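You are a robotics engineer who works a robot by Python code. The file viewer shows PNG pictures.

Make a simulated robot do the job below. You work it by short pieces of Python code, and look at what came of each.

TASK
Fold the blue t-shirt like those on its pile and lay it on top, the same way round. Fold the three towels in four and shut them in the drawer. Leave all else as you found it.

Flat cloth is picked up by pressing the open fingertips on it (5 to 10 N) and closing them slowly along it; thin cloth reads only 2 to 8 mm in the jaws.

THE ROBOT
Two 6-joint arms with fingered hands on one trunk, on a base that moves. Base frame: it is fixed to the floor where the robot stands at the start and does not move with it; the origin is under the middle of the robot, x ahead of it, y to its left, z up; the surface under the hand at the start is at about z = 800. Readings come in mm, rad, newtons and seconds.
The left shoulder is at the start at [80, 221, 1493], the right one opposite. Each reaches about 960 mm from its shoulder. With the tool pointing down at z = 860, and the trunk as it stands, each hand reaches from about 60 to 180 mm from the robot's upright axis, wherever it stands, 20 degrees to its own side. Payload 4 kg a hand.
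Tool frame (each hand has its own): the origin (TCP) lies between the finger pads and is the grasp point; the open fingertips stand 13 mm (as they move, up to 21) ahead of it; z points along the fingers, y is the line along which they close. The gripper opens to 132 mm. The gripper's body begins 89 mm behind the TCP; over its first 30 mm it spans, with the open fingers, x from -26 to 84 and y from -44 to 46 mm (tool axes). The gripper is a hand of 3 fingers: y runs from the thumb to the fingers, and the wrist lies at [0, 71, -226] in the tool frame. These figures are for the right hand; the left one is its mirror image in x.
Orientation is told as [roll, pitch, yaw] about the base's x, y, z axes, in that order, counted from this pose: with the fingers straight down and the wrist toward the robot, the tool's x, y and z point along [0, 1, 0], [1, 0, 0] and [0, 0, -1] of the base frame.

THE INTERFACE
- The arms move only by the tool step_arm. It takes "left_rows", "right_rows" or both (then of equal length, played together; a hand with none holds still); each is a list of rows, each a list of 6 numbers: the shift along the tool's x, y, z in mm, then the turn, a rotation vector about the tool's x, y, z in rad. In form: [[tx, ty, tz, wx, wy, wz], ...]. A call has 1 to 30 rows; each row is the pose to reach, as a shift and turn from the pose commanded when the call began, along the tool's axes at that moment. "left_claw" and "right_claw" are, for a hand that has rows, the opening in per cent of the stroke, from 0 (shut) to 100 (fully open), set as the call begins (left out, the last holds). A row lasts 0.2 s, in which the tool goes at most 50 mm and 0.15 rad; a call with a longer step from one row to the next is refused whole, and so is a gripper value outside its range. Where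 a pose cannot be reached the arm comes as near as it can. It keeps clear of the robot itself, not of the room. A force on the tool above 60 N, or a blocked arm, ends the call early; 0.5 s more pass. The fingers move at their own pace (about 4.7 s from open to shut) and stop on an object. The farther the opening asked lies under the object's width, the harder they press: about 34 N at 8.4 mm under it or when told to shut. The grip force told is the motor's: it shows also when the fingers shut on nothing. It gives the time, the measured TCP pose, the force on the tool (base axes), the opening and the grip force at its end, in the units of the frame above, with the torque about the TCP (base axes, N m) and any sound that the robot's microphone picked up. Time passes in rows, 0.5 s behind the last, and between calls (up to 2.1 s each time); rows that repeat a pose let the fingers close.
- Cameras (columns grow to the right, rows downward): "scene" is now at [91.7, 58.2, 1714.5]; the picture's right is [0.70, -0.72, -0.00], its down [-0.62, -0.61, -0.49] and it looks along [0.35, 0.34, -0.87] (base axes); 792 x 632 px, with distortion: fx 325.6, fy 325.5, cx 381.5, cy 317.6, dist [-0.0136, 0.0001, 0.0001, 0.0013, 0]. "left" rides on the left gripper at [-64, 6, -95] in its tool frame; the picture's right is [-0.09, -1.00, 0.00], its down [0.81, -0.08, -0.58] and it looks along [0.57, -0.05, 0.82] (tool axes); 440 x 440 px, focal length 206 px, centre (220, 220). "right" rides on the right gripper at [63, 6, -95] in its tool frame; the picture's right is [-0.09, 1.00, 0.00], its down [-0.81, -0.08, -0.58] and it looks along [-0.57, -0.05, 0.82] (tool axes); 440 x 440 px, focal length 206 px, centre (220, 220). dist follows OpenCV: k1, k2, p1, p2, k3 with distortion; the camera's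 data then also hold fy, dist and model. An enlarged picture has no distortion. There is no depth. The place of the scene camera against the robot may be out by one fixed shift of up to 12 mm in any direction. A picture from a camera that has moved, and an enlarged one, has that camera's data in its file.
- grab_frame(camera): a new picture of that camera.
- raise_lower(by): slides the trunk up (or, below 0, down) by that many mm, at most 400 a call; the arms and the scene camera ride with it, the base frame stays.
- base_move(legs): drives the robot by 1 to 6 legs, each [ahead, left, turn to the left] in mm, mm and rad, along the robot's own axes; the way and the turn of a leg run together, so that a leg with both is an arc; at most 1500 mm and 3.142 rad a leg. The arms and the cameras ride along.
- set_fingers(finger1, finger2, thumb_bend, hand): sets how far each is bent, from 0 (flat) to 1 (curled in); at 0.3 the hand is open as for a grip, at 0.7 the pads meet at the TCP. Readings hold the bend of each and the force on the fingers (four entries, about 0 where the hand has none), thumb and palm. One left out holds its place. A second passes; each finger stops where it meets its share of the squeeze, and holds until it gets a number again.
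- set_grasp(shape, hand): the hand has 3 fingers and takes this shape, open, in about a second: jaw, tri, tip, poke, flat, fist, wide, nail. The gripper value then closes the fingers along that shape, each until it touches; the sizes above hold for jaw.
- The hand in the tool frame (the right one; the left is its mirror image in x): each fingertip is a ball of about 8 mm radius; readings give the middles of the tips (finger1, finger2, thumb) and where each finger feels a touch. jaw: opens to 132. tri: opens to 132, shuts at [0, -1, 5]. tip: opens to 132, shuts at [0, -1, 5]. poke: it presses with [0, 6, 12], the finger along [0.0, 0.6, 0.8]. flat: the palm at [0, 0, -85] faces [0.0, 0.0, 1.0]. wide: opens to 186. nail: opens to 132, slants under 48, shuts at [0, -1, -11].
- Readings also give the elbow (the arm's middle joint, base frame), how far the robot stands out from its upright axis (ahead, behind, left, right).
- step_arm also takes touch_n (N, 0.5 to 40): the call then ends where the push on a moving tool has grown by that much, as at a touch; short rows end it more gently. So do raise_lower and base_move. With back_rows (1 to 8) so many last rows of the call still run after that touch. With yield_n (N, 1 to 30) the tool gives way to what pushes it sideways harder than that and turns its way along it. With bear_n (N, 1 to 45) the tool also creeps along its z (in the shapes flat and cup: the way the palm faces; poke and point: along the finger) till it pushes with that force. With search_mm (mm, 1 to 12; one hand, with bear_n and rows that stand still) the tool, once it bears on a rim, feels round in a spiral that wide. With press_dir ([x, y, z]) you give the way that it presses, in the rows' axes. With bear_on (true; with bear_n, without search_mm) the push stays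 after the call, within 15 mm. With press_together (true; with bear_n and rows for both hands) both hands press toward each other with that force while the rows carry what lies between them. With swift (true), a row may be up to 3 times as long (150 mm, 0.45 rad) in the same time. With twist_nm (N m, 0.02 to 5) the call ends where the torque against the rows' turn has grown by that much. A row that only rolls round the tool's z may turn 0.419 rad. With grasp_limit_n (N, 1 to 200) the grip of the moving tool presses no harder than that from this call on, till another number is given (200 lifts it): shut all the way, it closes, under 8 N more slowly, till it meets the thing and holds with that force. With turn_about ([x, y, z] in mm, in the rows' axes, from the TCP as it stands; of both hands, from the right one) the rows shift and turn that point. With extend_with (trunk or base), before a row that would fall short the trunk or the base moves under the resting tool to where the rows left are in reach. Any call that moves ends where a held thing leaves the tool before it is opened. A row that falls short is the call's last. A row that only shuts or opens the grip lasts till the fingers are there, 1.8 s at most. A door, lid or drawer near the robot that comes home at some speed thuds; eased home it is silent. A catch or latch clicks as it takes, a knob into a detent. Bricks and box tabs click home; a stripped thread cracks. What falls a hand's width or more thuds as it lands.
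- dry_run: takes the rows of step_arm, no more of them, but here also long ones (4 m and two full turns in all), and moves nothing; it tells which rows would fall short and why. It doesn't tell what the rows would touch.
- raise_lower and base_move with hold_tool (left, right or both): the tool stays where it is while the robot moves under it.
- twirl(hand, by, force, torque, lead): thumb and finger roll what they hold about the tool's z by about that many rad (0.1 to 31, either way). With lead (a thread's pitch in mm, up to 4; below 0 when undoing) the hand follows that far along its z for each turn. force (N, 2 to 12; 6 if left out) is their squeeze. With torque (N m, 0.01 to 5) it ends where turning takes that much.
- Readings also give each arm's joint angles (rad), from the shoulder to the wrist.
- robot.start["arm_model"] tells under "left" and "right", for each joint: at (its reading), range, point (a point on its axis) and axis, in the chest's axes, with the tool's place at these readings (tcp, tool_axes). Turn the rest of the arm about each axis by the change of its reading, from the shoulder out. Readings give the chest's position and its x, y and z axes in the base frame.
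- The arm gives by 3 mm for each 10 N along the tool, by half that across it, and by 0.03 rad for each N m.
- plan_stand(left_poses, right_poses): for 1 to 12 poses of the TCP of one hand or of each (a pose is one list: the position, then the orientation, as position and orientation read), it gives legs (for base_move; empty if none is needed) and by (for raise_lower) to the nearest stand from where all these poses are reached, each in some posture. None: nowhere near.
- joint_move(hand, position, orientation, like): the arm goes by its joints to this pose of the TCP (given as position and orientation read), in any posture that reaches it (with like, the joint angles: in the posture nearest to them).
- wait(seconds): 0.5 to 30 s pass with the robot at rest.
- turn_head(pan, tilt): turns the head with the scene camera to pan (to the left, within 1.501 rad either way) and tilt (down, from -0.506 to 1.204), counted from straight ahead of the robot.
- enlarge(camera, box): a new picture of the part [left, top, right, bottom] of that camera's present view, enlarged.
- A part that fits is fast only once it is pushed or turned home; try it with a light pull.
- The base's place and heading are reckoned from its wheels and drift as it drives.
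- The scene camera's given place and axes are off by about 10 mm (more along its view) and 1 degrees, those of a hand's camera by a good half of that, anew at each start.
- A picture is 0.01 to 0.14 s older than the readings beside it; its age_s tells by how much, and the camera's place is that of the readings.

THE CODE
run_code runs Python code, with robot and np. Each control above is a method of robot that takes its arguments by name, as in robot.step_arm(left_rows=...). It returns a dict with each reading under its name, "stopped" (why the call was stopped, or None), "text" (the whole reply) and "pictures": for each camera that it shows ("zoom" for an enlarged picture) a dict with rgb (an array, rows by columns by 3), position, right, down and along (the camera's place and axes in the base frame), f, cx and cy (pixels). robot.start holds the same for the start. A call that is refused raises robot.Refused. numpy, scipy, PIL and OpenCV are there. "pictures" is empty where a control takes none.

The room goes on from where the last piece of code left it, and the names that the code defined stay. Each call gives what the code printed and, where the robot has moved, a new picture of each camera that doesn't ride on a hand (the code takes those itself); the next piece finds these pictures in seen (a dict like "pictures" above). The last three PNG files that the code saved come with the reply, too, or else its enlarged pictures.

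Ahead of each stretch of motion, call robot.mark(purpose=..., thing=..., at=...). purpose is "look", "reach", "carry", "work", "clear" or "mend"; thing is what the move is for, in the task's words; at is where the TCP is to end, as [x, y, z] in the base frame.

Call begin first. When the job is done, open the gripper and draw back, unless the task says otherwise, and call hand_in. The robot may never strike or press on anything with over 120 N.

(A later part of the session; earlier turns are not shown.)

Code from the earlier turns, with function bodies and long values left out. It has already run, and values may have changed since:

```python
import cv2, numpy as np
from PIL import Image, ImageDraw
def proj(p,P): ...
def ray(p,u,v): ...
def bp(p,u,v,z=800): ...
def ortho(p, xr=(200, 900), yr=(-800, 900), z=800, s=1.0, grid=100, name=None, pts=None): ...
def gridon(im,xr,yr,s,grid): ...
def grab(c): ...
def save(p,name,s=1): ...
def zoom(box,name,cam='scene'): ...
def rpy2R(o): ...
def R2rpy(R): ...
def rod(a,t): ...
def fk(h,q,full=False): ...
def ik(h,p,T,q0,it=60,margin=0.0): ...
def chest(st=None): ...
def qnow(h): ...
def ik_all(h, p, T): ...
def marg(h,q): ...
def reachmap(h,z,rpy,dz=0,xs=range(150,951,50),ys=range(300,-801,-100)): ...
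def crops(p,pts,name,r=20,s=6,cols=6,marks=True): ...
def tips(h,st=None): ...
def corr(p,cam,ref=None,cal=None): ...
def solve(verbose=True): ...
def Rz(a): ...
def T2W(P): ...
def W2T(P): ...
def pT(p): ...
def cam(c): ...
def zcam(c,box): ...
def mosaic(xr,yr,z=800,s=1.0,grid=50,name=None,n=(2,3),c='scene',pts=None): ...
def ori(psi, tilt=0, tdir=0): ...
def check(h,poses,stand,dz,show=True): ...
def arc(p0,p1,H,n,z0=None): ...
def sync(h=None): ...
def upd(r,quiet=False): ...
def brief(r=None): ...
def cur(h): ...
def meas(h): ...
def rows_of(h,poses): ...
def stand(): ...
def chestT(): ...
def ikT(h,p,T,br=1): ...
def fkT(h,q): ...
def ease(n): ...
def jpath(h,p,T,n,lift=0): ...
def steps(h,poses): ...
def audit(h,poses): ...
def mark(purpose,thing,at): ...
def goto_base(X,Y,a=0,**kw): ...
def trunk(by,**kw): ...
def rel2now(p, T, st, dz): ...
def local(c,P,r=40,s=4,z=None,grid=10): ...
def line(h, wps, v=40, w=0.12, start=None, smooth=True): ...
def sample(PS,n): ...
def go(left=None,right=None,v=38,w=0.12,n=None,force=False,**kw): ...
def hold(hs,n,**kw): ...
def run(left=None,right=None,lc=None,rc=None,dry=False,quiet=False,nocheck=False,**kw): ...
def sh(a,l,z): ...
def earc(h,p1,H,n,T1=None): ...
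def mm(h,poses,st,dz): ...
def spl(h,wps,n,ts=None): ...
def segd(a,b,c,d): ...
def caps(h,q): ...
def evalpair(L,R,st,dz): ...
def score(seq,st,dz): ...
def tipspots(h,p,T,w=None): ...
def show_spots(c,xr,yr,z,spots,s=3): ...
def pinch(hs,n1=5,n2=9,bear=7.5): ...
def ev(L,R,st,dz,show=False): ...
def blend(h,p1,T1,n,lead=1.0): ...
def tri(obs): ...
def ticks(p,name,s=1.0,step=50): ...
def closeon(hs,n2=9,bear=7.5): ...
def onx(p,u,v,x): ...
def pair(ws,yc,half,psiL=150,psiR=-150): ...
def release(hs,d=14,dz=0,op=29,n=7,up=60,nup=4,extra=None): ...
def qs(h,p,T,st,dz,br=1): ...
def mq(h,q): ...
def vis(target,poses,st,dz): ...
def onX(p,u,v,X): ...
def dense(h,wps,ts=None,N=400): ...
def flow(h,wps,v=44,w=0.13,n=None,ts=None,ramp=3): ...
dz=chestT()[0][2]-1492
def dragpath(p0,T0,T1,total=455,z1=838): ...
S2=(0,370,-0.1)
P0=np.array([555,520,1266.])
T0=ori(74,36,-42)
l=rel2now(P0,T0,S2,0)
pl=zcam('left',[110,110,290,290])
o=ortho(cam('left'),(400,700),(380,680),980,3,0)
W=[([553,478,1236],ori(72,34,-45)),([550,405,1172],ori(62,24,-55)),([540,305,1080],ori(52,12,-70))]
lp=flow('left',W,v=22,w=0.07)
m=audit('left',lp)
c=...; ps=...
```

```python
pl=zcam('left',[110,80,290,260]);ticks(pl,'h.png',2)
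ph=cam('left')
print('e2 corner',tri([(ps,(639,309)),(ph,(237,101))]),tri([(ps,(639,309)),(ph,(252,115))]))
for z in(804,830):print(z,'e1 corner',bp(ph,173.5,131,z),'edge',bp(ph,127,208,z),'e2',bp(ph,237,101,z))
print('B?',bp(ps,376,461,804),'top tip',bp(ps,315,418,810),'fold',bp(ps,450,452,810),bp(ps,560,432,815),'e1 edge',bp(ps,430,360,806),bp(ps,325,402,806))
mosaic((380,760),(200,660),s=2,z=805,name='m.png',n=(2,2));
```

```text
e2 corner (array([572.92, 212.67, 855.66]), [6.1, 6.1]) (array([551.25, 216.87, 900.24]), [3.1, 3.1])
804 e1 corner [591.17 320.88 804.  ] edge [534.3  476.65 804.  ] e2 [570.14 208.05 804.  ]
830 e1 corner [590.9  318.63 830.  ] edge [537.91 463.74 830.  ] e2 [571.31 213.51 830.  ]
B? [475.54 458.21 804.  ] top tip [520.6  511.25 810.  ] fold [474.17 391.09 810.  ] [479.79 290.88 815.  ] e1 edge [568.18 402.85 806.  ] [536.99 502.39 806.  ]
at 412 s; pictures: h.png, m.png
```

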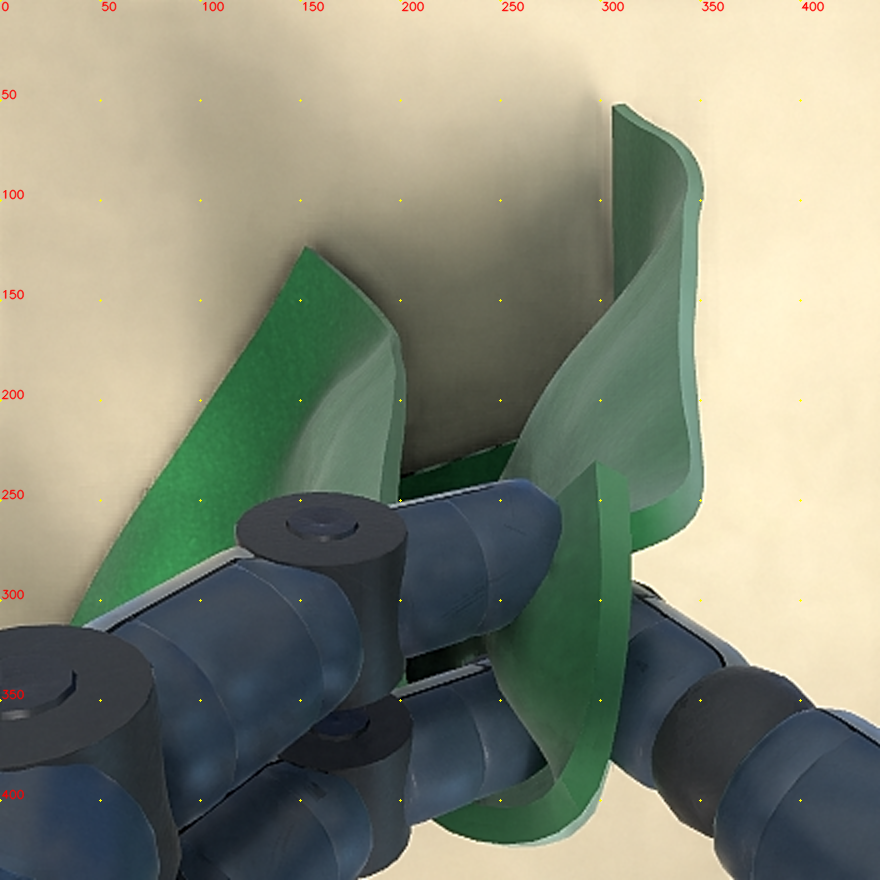

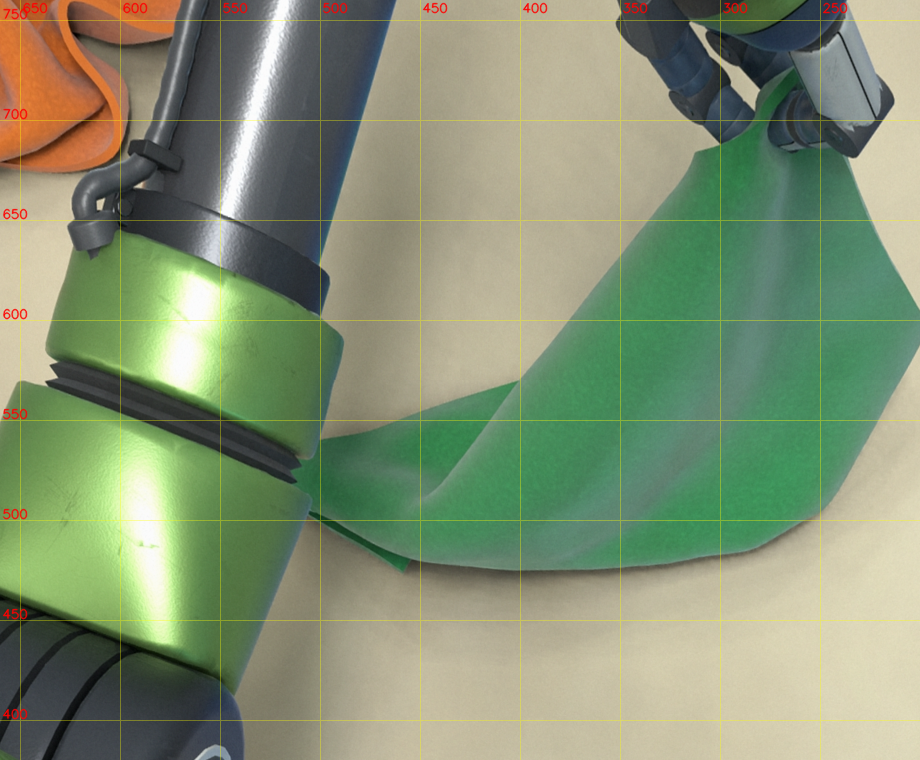

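```python
st=stand();dz=chestT()[0][2]-1492;print(st,dz)
GRp=([548,338,816],ori(-55))
for d in(dz,40,0):
    print('dz',d)
    for L in[([440,420,965],ori(-20,15,-20)),([420,450,965],ori(-20,20,-20)),([400,440,950],ori(0,20,-20)),([400,440,950],ori(-40,20,-20))]:
        print(ev(L,GRp,st,d,True))
print('final')
for d in(dz,40,0,-45):
    for L,R in[(([480,490,1110],ori(-160)),([480,210,1110],ori(-155))),(([660,490,895],ori(-160)),([660,210,895],ori(-155))),(([520,490,822],ori(-160)),([520,210,822],ori(-155)))]:
        print(d,ev(L,R,st,d,True))
```

```text
[  1.18 372.34  -0.1 ] 89.70000000000005
dz 89.70000000000005
(-9.0, 0)
(-9.0, 0)
(-9.0, 0)
(-9.0, 0)
dz 40
(-9.0, 0)
(-9.0, 0)
(-9.0, 0)
(-9.0, 0)
dz 0
[-0.34  0.04  1.88  0.06 -2.35  0.12] [-0.35  0.64  0.51  0.65 -1.47  1.04]
(-0.35, 0)
[-0.29 -0.1   2.02  0.02 -2.28  0.05] [-0.35  0.64  0.51  0.65 -1.47  1.04]
(-0.27, 0)
[-0.26 -0.16  2.04  0.28 -2.18  0.45] [-0.35  0.64  0.51  0.65 -1.47  1.04]
(-0.17, 0)
[-0.42 -0.15  2.02 -0.21 -2.22 -0.24] [-0.35  0.64  0.51  0.65 -1.47  1.04]
(-0.21, 0)
final
[-0.25 -0.06  2.12 -0.43 -1.5  -2.54] [-0.21  0.02  2.04  0.21 -1.4   2.84]
89.70000000000005 (0.16, 159)
[-0.13  0.43  0.83 -0.55 -0.73 -2.25] [-0.17  0.62  0.51  0.48 -0.52  2.43]
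89.70000000000005 (0.01, 160)
[-0.21  0.09  1.09 -0.65 -0.71 -2.08] [-0.2   0.18  0.97  0.44 -0.53  2.49]
89.70000000000005 (0.24, 160)
[-0.25  0.    2.22 -0.43 -1.65 -2.6 ] [-0.21  0.08  2.13  0.21 -1.54  2.88]
40 (0.13, 159)
[-0.13  0.37  1.08 -0.46 -0.9  -2.37] [-0.17  0.5   0.87  0.35 -0.75  2.6 ]
40 (0.19, 160)
[-0.21  0.02  1.33 -0.55 -0.85 -2.21] [-0.2   0.11  1.22  0.34 -0.7   2.61]
40 (0.36, 160)
[-0.25  0.07  2.28 -0.43 -1.76 -2.65] [-0.21  0.14  2.19  0.21 -1.66  2.9 ]
0 (0.1, 159)
[-0.13  0.35  1.23 -0.43 -1.01 -2.44] [-0.17  0.47  1.05  0.3  -0.88  2.66]
0 (0.28, 160)
[-0.21 -0.01  1.48 -0.5  -0.96 -2.29] [-0.2   0.08  1.38  0.3  -0.82  2.67]
0 (0.34, 160)
[-0.25  0.17  2.33 -0.45 -1.9  -2.72] [-0.21  0.23  2.24  0.22 -1.8   2.93]
-45 (0.07, 159)
[-0.13  0.35  1.37 -0.4  -1.14 -2.5 ] [-0.17  0.45  1.2   0.27 -1.01  2.71]
-45 (0.3, 159)
[-0.21 -0.02  1.63 -0.47 -1.07 -2.37] [-0.2   0.06  1.54  0.27 -0.95  2.71]
-45 (0.29, 160)
at 412 s; pictures: none, as the robot has not moved
```

```python
for d in(-10,-30):
    for L in[([430,420,965],ori(-130,10,-20)),([430,450,960],ori(-130,10,-20)),([430,450,960],ori(-150,5,-20)),([410,430,960],ori(-120,15,-60)),([410,430,960],ori(-150,15,-60))]:
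        print(d,ev(L,GRp,st,d,True))
W=[([490,310,1035],ori(0,25,-35)),([445,360,990],ori(-70,20,-35)),([420,430,960],ori(-140,10,-40))]
lp=flow('left',W,v=30,w=0.14);audit('left',lp)
print(np.round([ikT('left',*x) for x in lp[::3]],2))
```

```text
[-0.58 -0.14  2.04 -0.76 -1.68 -1.7 ] [-0.35  0.6   0.61  0.65 -1.52  1.08]
-10 (0.06, 52)
[-0.5  -0.19  2.08 -0.74 -1.62 -1.74] [-0.35  0.6   0.61  0.65 -1.52  1.08]
-10 (0.06, 80)
[-0.46 -0.2   2.1  -0.63 -1.46 -2.1 ] [-0.35  0.6   0.61  0.65 -1.52  1.08]
-10 (0.06, 92)
[-0.48 -0.21  2.12 -0.58 -1.7  -1.57] [-0.35  0.6   0.61  0.65 -1.52  1.08]
-10 (0.06, 93)
[-0.45 -0.31  2.18 -0.51 -1.33 -1.98] [-0.35  0.6   0.61  0.65 -1.52  1.08]
-10 (0.06, 98)
[-0.58 -0.13  2.09 -0.76 -1.72 -1.74] [-0.35  0.56  0.76  0.65 -1.6   1.13]
-30 (0.13, 58)
[-0.5  -0.18  2.13 -0.74 -1.66 -1.78] [-0.35  0.56  0.76  0.65 -1.6   1.13]
-30 (0.13, 85)
[-0.46 -0.19  2.14 -0.62 -1.51 -2.13] [-0.35  0.56  0.76  0.65 -1.6   1.13]
-30 (0.13, 92)
[-0.48 -0.2   2.17 -0.59 -1.76 -1.61] [-0.35  0.56  0.76  0.65 -1.6   1.13]
-30 (0.13, 98)
[-0.45 -0.3   2.23 -0.5  -1.38 -2.01] [-0.35  0.56  0.76  0.65 -1.6   1.13]
-30 (0.13, 98)
left n 28 steps [9.77 0.13] min margin -0.07 at 12 min z 960 elbow z 1206
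[[-0.26  0.33  1.5   0.85 -1.85  1.41]
 [-0.31  0.28  1.55  0.71 -1.94  1.12]
 [-0.38  0.19  1.63  0.51 -1.99  0.75]
 [-0.44  0.15  1.66  0.28 -2.04  0.37]
 [-0.49  0.11  1.66  0.01 -2.08 -0.02]
 [-0.54  0.05  1.69 -0.26 -2.03 -0.4 ]
 [-0.57 -0.02  1.72 -0.47 -1.9  -0.77]
 [-0.57 -0.1   1.76 -0.61 -1.7  -1.12]
 [-0.55 -0.19  1.81 -0.68 -1.46 -1.46]
 [-0.52 -0.24  1.83 -0.69 -1.29 -1.67]]
at 412 s; pictures: none, as the robot has not moved
```

```python
W=[([495,310,1035],ori(0,30,-35)),([452,355,990],ori(-70,28,-38)),([425,425,960],ori(-135,15,-50))]
lp=flow('left',W,v=30,w=0.145);m=audit('left',lp)
if m>0.03:
    mark('work','green towel',W[-1][0])
    run(lp,None)
    ph=cam('left');save(ph,'h.png',2)
    mosaic((300,760),(150,660),s=2,z=805,name='m.png',n=(2,2));
```

```text
left n 26 steps [10.7   0.14] min margin 0.04 at 11 min z 960 elbow z 1206
Traceback (most recent call last):
  File "code139", line 5, in <module>
    run(lp,None)
    ~~~^^^^^^^^^
  File "code16", line 10, in run
    if not t.startswith('every row is in reach'): raise Exception(t)
                                                  ^^^^^^^^^^^^^^^^^^
Exception: left hand would fall short: row 24, 25, 26 (row 24: joint 5 at its end (1 is at the shoulder); short by 8.0 mm and 5.096 rad; another posture of the arm reaches the last pose; with extend_with the robot looks for a place from which the rows are in reach)
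left fingertips at the last pose, as now bent (base frame): [[362.0, 475.0, 953.0], [381.0, 461.0, 959.0], [379.0, 478.0, 957.0]]
at 412 s; pictures: scene
```

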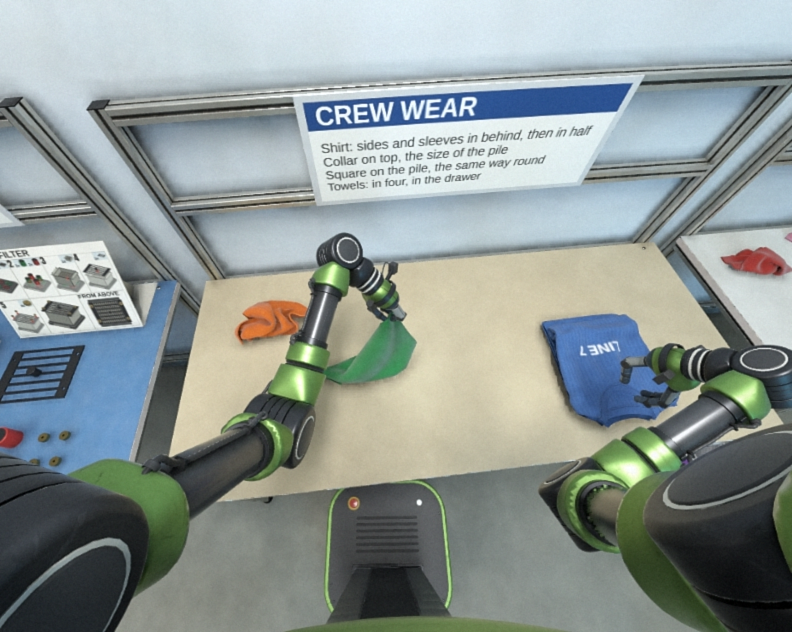

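```python
W[-1]=([425,425,960],ori(-122,15,-50))
lp=flow('left',W,v=30,w=0.145);m=audit('left',lp)
if m>0.03:
    mark('work','green towel',W[-1][0])
    run(lp,None)
    ph=cam('left');save(ph,'h.png',2)
    mosaic((300,760),(150,660),s=2,z=805,name='m.png',n=(2,2));
```

```text
left n 25 steps [13.15  0.14] min margin 0.04 at 11 min z 960 elbow z 1206
t=417.4 stopped=None
  left p=[425.6, 423.0, 959.9] F=[0.9, -0.4, -0.3] w=1.0 g=33.8 ff=[0.0, 0.0, 0.0, 0.0, 0.0, 0.0] q=[-0.51, -0.21, 1.82, -0.64, -1.44, -1.4]
  right p=[285.8, -213.3, 1085.3] F=[0.2, 0.1, 0.3] w=25.6 g=0.0 ff=[0.0, 0.0, 0.1, 0.0, 0.1, 0.1] q=[1.06, 0.14, 1.82, 0.75, -1.9, 1.79]
  TEXT: left joints allow a turn about the tool's z of: [1.222, -1.047]
at 418 s; pictures: scene, h.png, m.png
```

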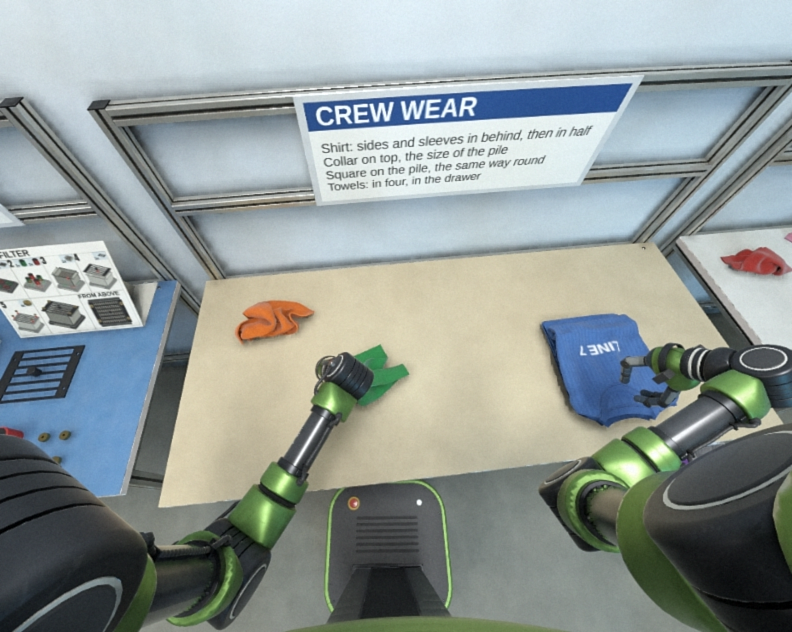

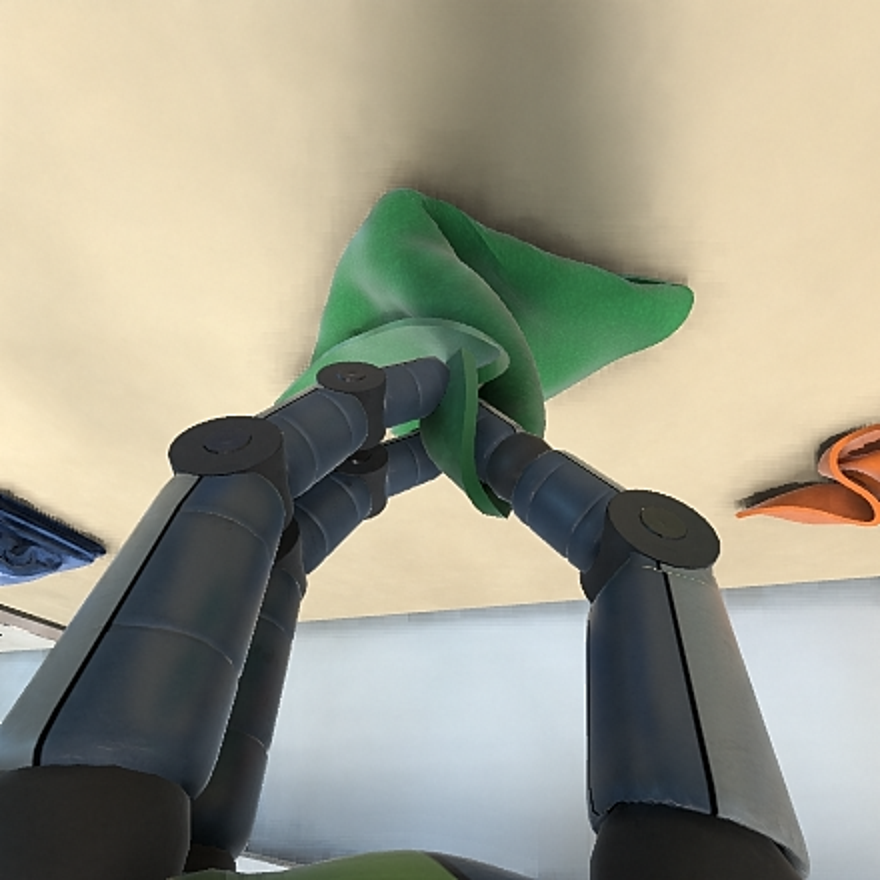

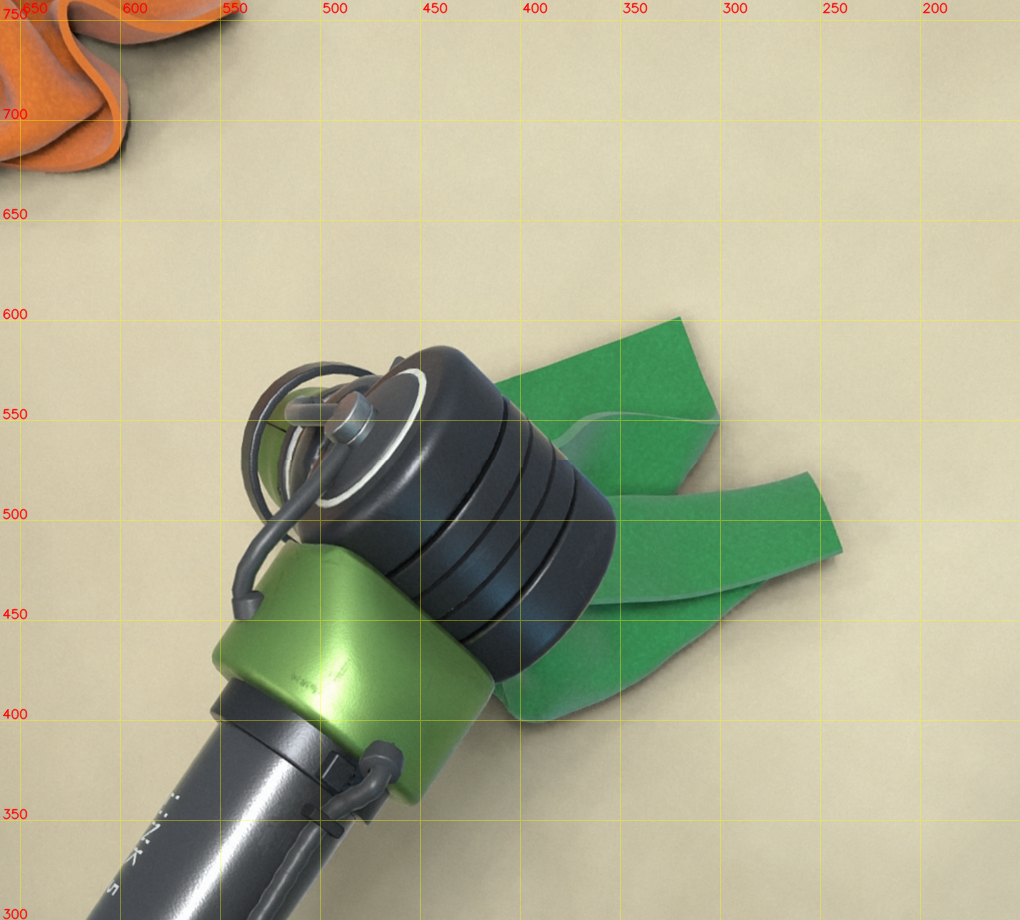

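```python
GRp=([569,349,816],ori(-68))
print(ev(cur('left'),GRp,st,-35,True))
mark('reach','green towel',[569,349,862])
trunk(-125,hold_tool='left')
W=[([440,0,965],ori(-135)),([555,250,920],ori(-88)),([569,349,862],ori(-68))]
rp=flow('right',W);m=audit('right',rp)
print(min(ev(cur('left'),x,st,chestT()[0][2]-1492)[1] for x in rp))
if m>0.02:
    run(None,rp,rc=29)
    sp=tipspots('right',*GRp)
    a=show_spots('right',(480,660),(260,440),804,sp,s=5);Image.fromarray(a).save('o.png')
    ph=cam('right');save(ph,'h.png',2)
```

```text
[-0.5  -0.17  2.15 -0.63 -1.73 -1.63] [-0.36  0.58  0.73  0.7  -1.46  1.31]
(0.11, 86)
t=420.4 stopped=None
  left p=[425.9, 422.9, 960.8] F=[0.8, 0.4, -0.3] w=1.0 g=33.7 ff=[0.1, 0.1, 0.0, 0.0, 0.0, 0.1] q=[-0.51, -0.17, 2.15, -0.65, -1.74, -1.62]
  right p=[285.3, -213.2, 960.9] F=[0.2, 0.0, 0.2] w=25.6 g=0.0 ff=[0.0, 0.0, 0.1, 0.0, 0.1, 0.0] q=[1.07, 0.14, 1.82, 0.75, -1.9, 1.79]
right n 18 steps [42.97  0.13] min margin 0.12 at 0 min z 862 elbow z 1084
82
t=425.2 stopped=None
  left p=[425.9, 424.2, 959.7] F=[0.8, 0.4, -0.2] w=1.0 g=34.3 ff=[0.0, 0.0, 0.1, 0.0, 0.0, 0.0] q=[-0.51, -0.17, 2.15, -0.65, -1.74, -1.62]
  right p=[569.4, 350.1, 862.1] F=[0.2, -0.3, 0.5] w=37.8 g=0.0 ff=[0.0, 0.0, 0.0, 0.0, 0.0, 0.0] q=[-0.36, 0.52, 0.99, 0.69, -1.6, 1.43]
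  TEXT: right joints allow a turn about the tool's z of: [1.396, -1.222]
at 425 s; pictures: scene, o.png, h.png
```

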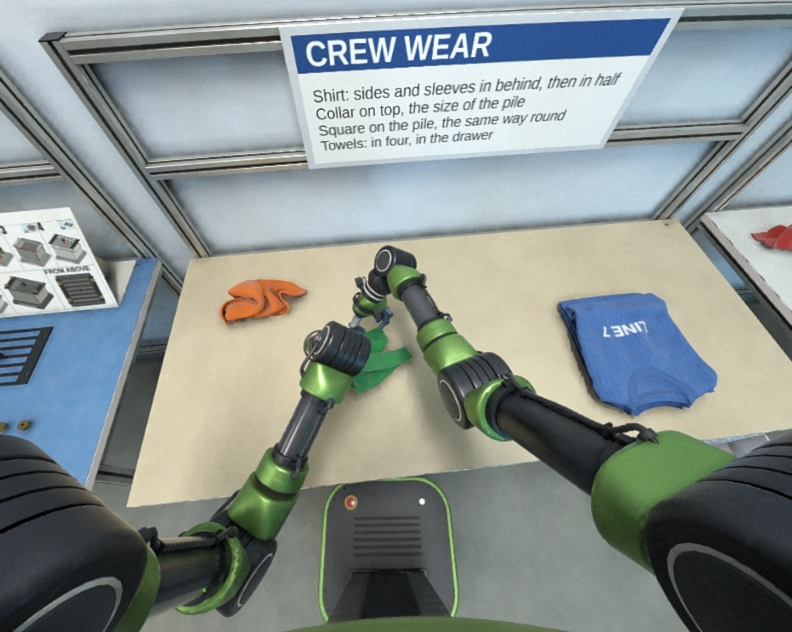

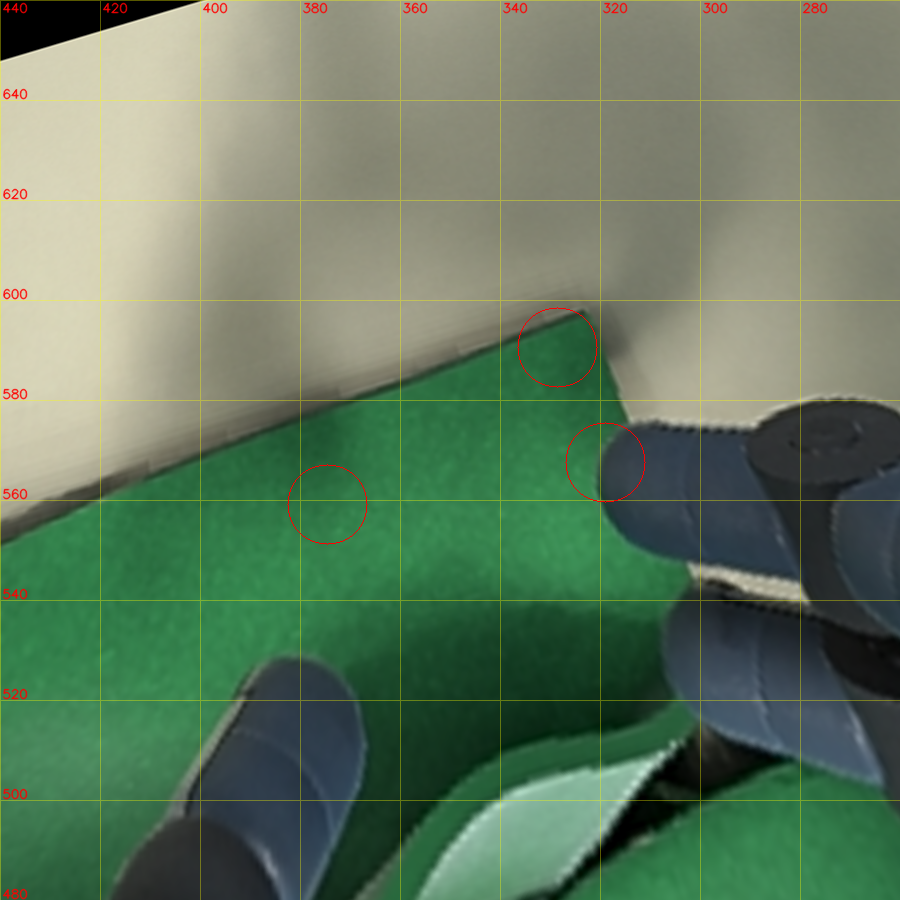

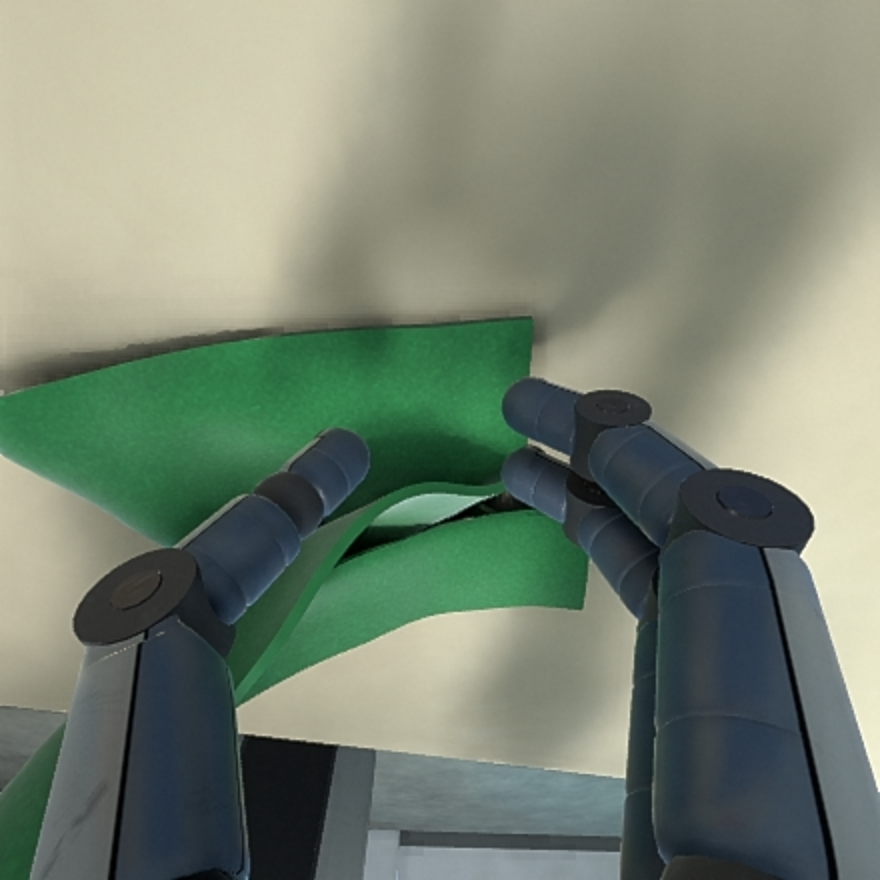

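```python
mark('reach','green towel',[563,350,816])
go(None,[([562.5,349.5,822],ori(-68))],n=3,quiet=True)
pinch(['right'])
ph=cam('right');save(ph,'h.png',2)
```

```text
right n 3 steps [16.21  0.  ] min margin 0.44 at 0 min z 822 elbow z 1153
  down [([563.1, 350.3, 816.8], [-0.8, -2.0, 6.8])]
t=431.8 stopped=None
  left p=[425.7, 424.2, 959.9] F=[0.6, 0.4, -0.5] w=1.0 g=33.9 ff=[0.0, 0.0, 0.0, 0.1, 0.0, 0.0] q=[-0.51, -0.17, 2.15, -0.65, -1.74, -1.62]
  right p=[564.3, 350.3, 816.7] F=[0.9, 0.4, 8.5] w=0.6 g=34.2 ff=[0.0, 0.0, 0.0, 0.0, 0.0, 0.1] q=[-0.36, 0.55, 0.8, 0.7, -1.48, 1.32]
  TEXT: right joints allow a turn about the tool's z of: [1.396, -0.524]
  tips [[12.5, 8.7, 5.3], [-12.3, 6.7, 5.2], [0.3, -9.3, 3.4]]
at 432 s; pictures: scene, h.png
```

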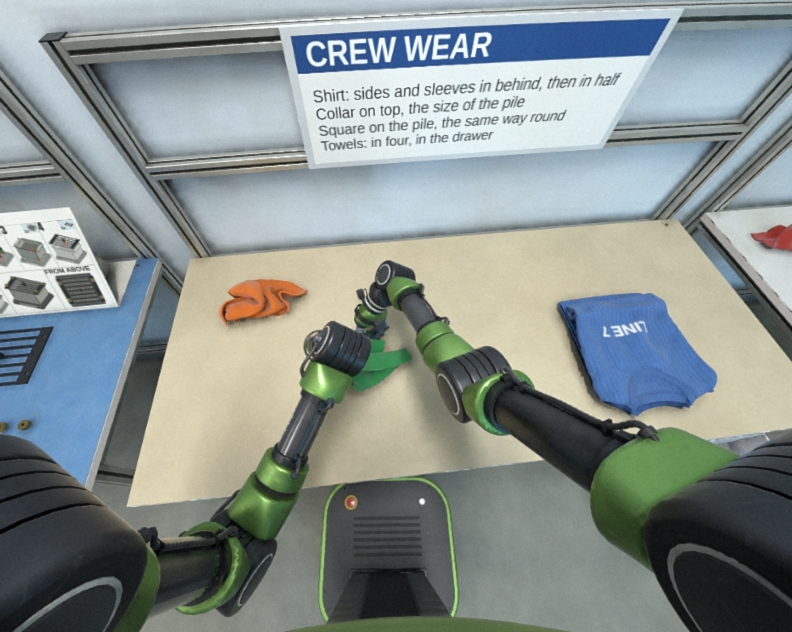

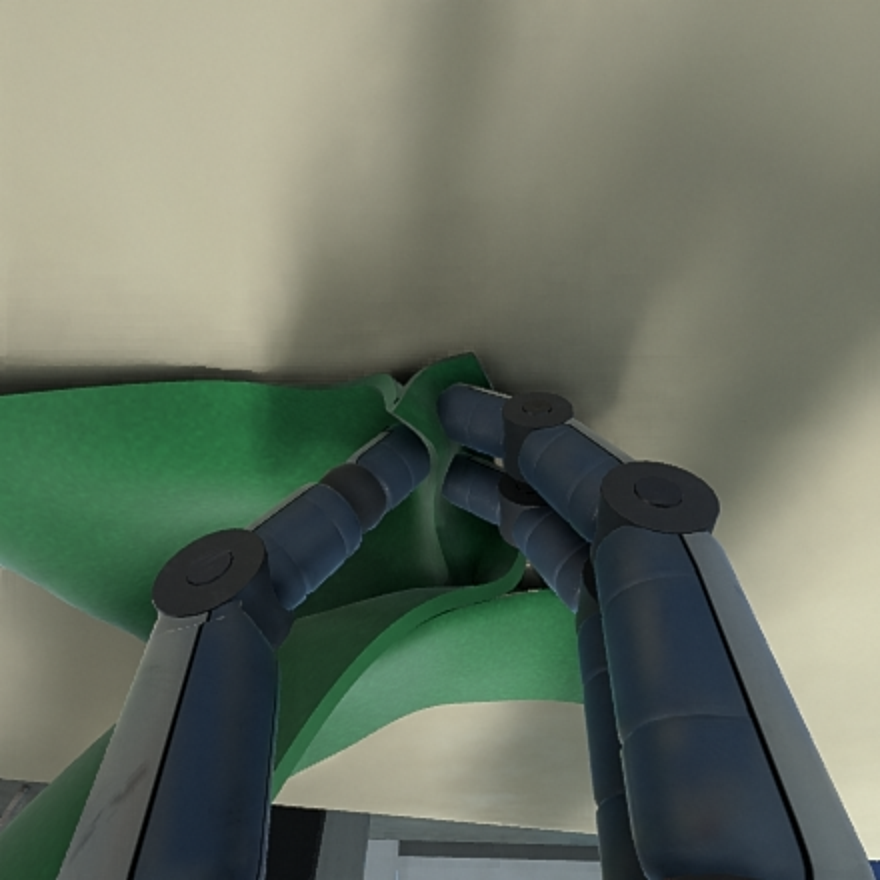

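```python
WL=[([450,445,1010],ori(-138,12,-40)),([490,470,1125],ori(-160,8,-10))]
WR=[([555,305,900],ori(-85)),([520,225,1030],ori(-122)),([490,192,1125],ori(-150,6,0))]
rp=flow('right',WR,v=28,w=0.11);lp=flow('left',WL,n=len(rp))
ml,mr=audit('left',lp),audit('right',rp);dz=chestT()[0][2]-1492
print(min(ev(a,b,st,dz)[1] for a,b in zip(lp,rp)),max(np.linalg.norm(a[0]-b[0]) for a,b in zip(lp,rp)))
if min(ml,mr)>0.02:
    mark('work','green towel',WR[-1][0])
    run(lp,rp)
    ps=zcam('scene',[260,190,480,400]);save(ps,'z.png',1.4)
    a=cam('left')['rgb'];b=cam('right')['rgb']
    Image.fromarray(np.hstack([a,b])).resize((1584,792),Image.LANCZOS).save('h.png')
```

```text
left n 17 steps [16.3   0.05] min margin 0.20 at 16 min z 962 elbow z 1081
right n 17 steps [26.99  0.11] min margin 0.20 at 16 min z 820 elbow z 1097
86 278.0
t=436.4 stopped=None
  left p=[490.5, 471.0, 1124.1] F=[0.5, -0.4, -0.6] w=1.0 g=33.8 ff=[0.1, 0.0, 0.0, 0.0, 0.0, 0.0] q=[-0.32, 0.12, 2.38, -0.5, -1.78, -2.63]
  right p=[488.2, 192.6, 1124.7] F=[0.2, 0.3, -0.1] w=0.6 g=34.4 ff=[0.0, 0.1, 0.0, 0.1, 0.0, 0.0] q=[-0.15, 0.19, 2.3, 0.3, -1.74, 2.8]
  TEXT: left joints allow a turn about the tool's z of: [0.349, -0.524] | right joints allow a turn about the tool's z of: [0.175, -0.698]
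at 437 s; pictures: scene, z.png, h.png
```

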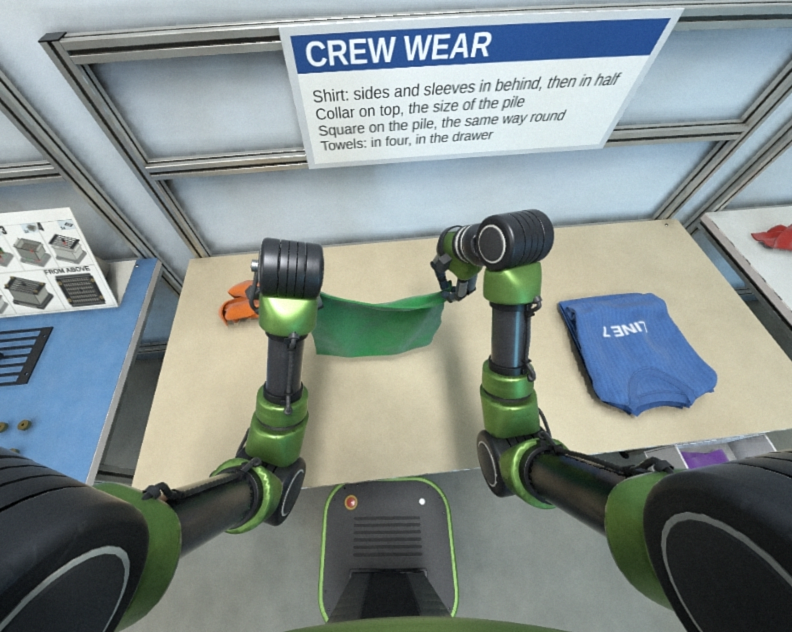

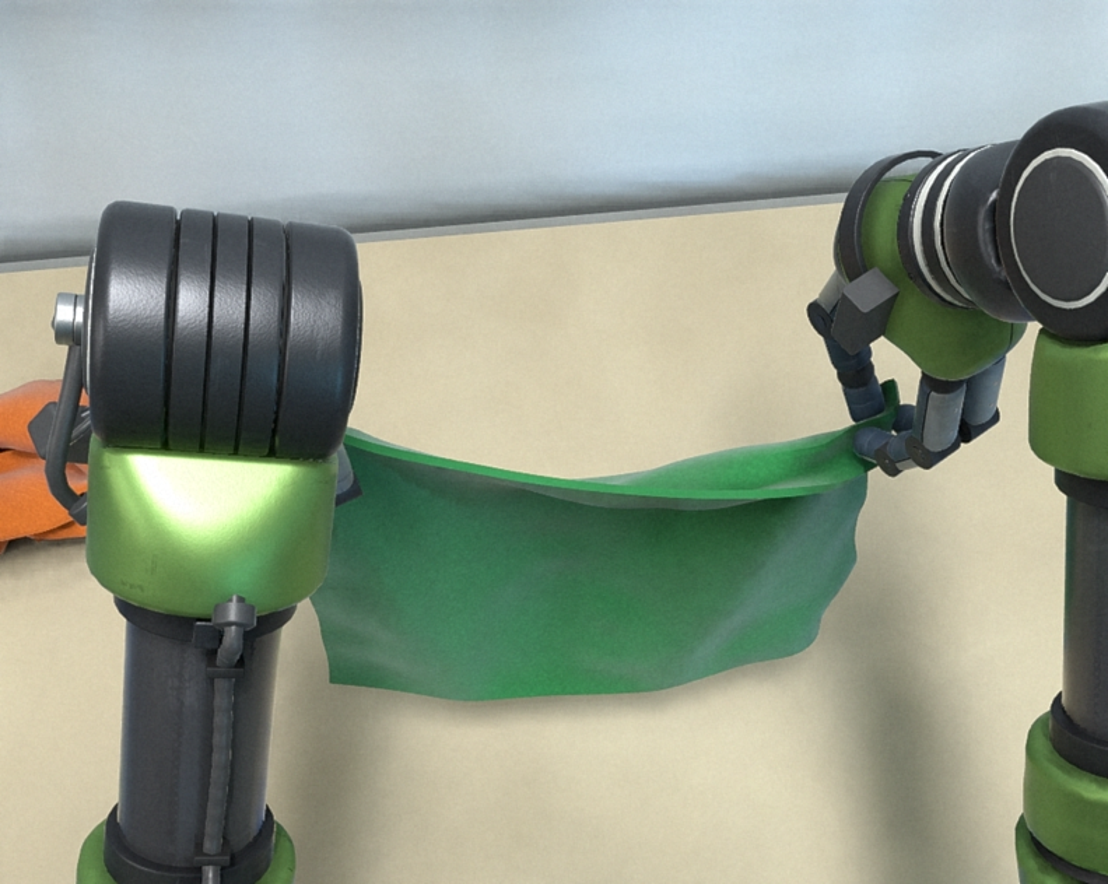

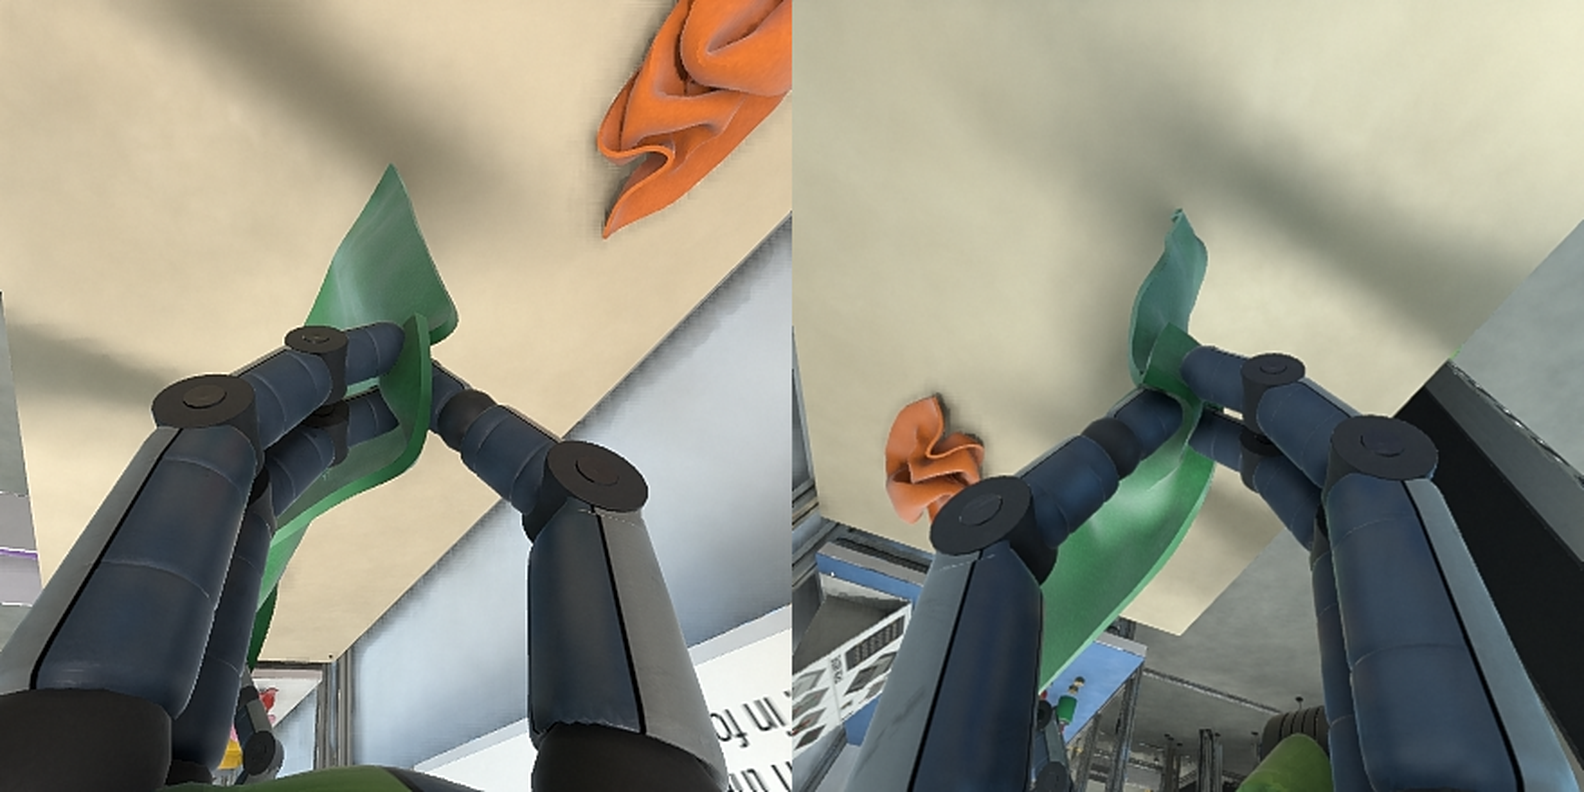

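```python
ws=[(500,1068),(548,1027),(608,957),(660,900)]
WL=[([x,473,z+16],ori(-160,t,-10)) for (x,z),t in zip(ws,(6,3,0,0))]
WR=[([x,175,z],ori(-152,t,0)) for (x,z),t in zip(ws,(4,2,0,0))]
ts=[0,1.2,2.4,4,5.5]
lp=spl('left',WL,16,ts=ts);rp=spl('right',WR,16,ts=ts)
ml,mr=audit('left',lp),audit('right',rp)
mark('work','green towel',WR[-1][0])
run(lp,rp)
mosaic((420,780),(100,560),s=2.4,z=803,name='m.png',n=(2,2))
a=cam('left')['rgb'];b=cam('right')['rgb']
Image.fromarray(np.hstack([a,b])).resize((1584,792),Image.LANCZOS).save('h.png')
```

```text
left n 16 steps [24.71  0.02] min margin 0.21 at 0 min z 916 elbow z 1087
right n 16 steps [24.71  0.01] min margin 0.21 at 0 min z 900 elbow z 1090
t=441.1 stopped=None
  left p=[659.8, 471.8, 914.4] F=[0.0, -0.7, 0.5] w=1.0 g=34.2 ff=[0.0, 0.0, 0.0, 0.1, 0.1, 0.1] q=[-0.16, 0.35, 1.4, -0.41, -1.18, -2.48]
  right p=[657.6, 175.7, 899.5] F=[0.3, 0.1, 0.5] w=1.0 g=34.1 ff=[0.0, 0.0, 0.0, 0.0, 0.0, 0.0] q=[-0.1, 0.44, 1.23, 0.36, -1.05, 2.57]
  TEXT: left joints allow a turn about the tool's z of: [0.349, -1.745] | right joints allow a turn about the tool's z of: [0.349, -1.571]
at 441 s; pictures: scene, m.png, h.png
```

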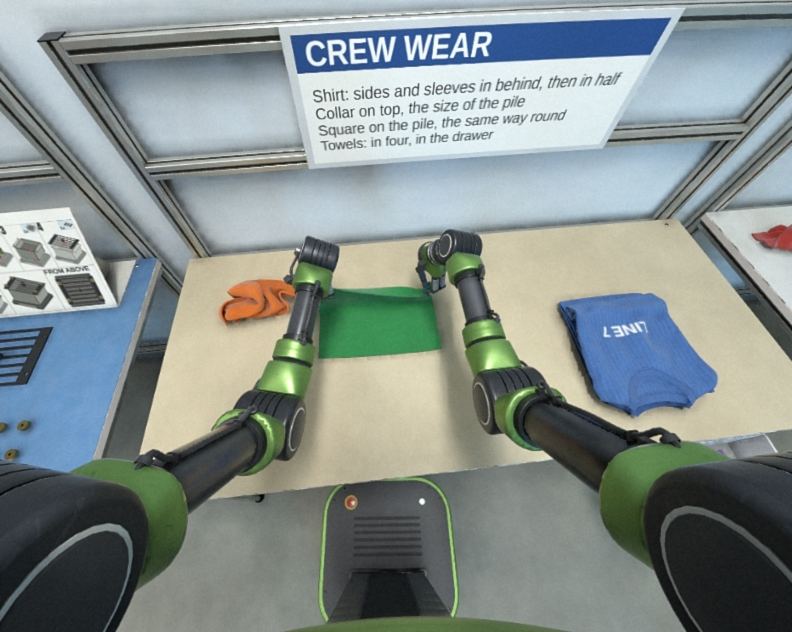

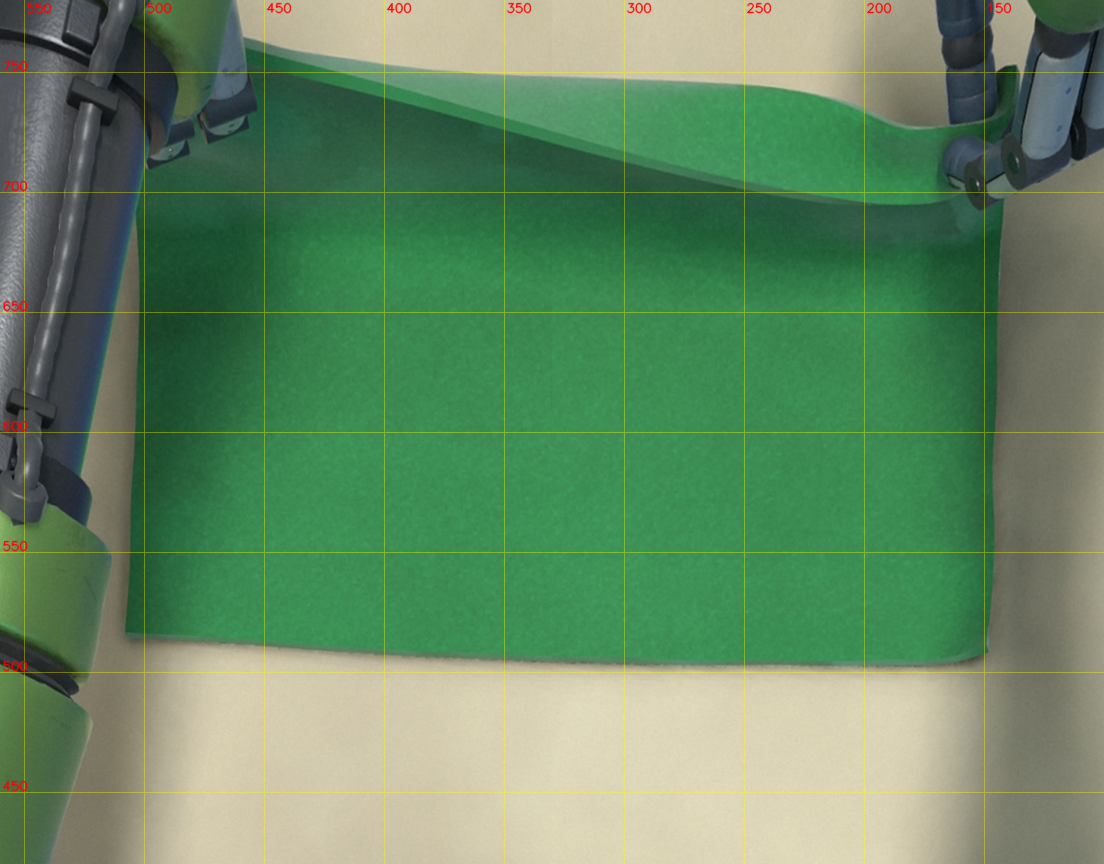

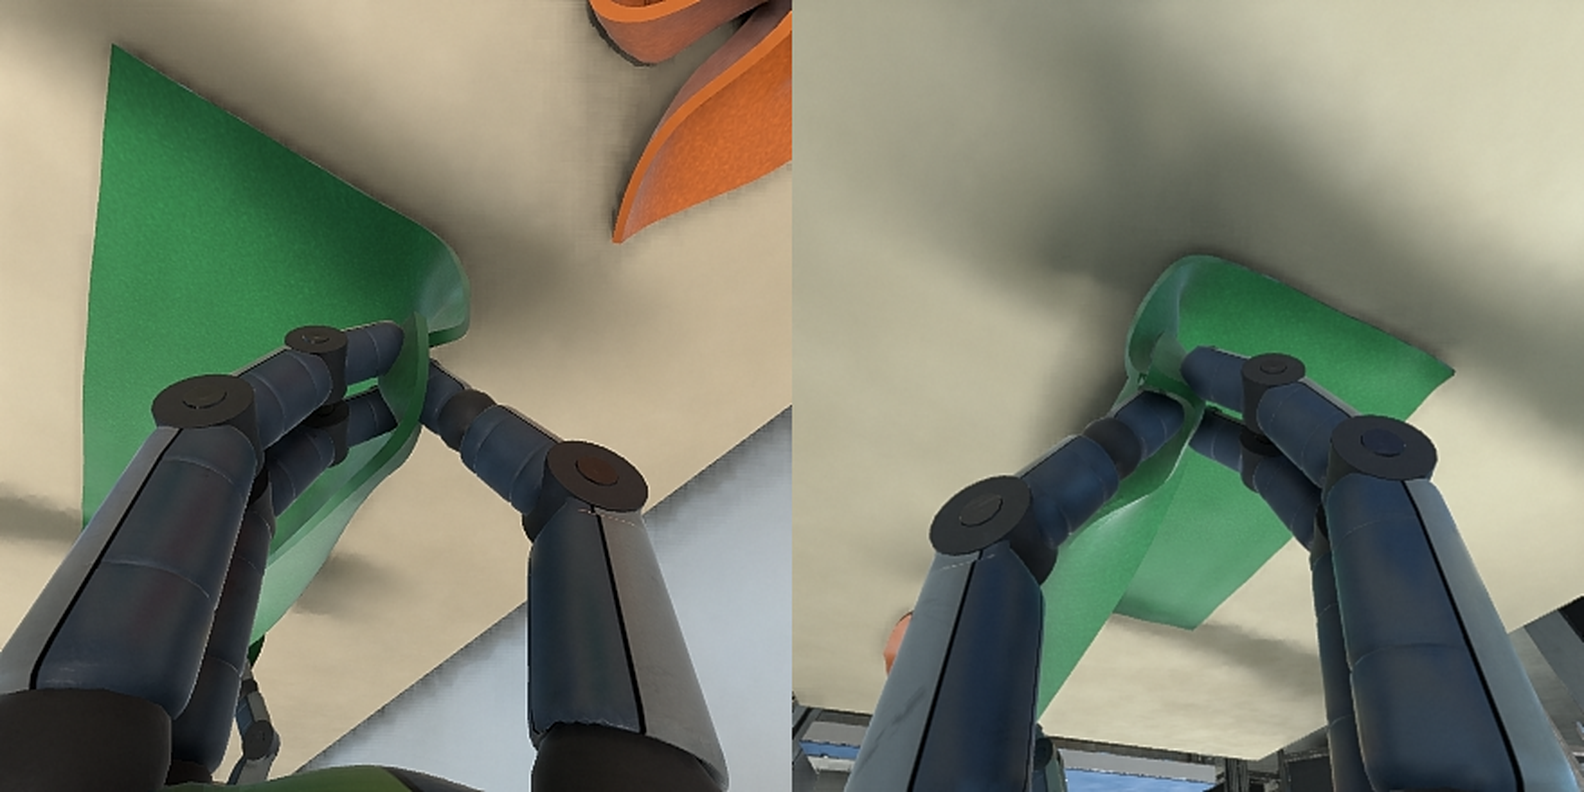

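```python
WR=[([531+dx,175,z],ori(-152)) for dx,z in[(97,899),(56,874),(20,847),(3,832),(0,825)]]
WL=[([541+dx,y,z],ori(-163,t,0)) for (dx,z),y,t in zip([(96,908),(56,878),(20,848),(3,832),(0,825)],[473,474,475,476,476],[6,14,22,25,25])]
ts=[0,1,2.3,3.5,4.2,4.5]
lp=spl('left',WL,12,ts=ts);rp=spl('right',WR,12,ts=ts)
ml,mr=audit('left',lp),audit('right',rp)
mark('work','green towel',WR[-1][0])
run(lp,rp)
mosaic((440,720),(100,560),s=2.5,z=806,name='m.png',n=(2,2))
a=cam('left')['rgb'];b=cam('right')['rgb']
Image.fromarray(np.hstack([a,b])).resize((1584,792),Image.LANCZOS).save('h.png')
```

```text
left n 12 steps [18.93  0.05] min margin 0.52 at 0 min z 825 elbow z 1081
right n 12 steps [18.1  0. ] min margin 0.41 at 3 min z 825 elbow z 1087
t=444.0 stopped=None
  left p=[540.6, 474.9, 823.8] F=[1.2, -0.4, 0.4] w=1.0 g=34.1 ff=[0.0, 0.1, 0.0, 0.0, 0.1, 0.0] q=[-0.32, -0.16, 1.61, -1.0, -0.69, -1.82]
  right p=[529.1, 175.2, 825.5] F=[-0.1, 0.1, 2.2] w=1.3 g=33.8 ff=[0.1, 0.1, 0.0, 0.1, 0.0, 0.0] q=[-0.1, 0.08, 1.5, 0.38, -0.98, 2.53]
  TEXT: left joints allow a turn about the tool's z of: [0.349, -5.411] | right joints allow a turn about the tool's z of: [0.175, -1.92]
at 444 s; pictures: scene, m.png, h.png
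```

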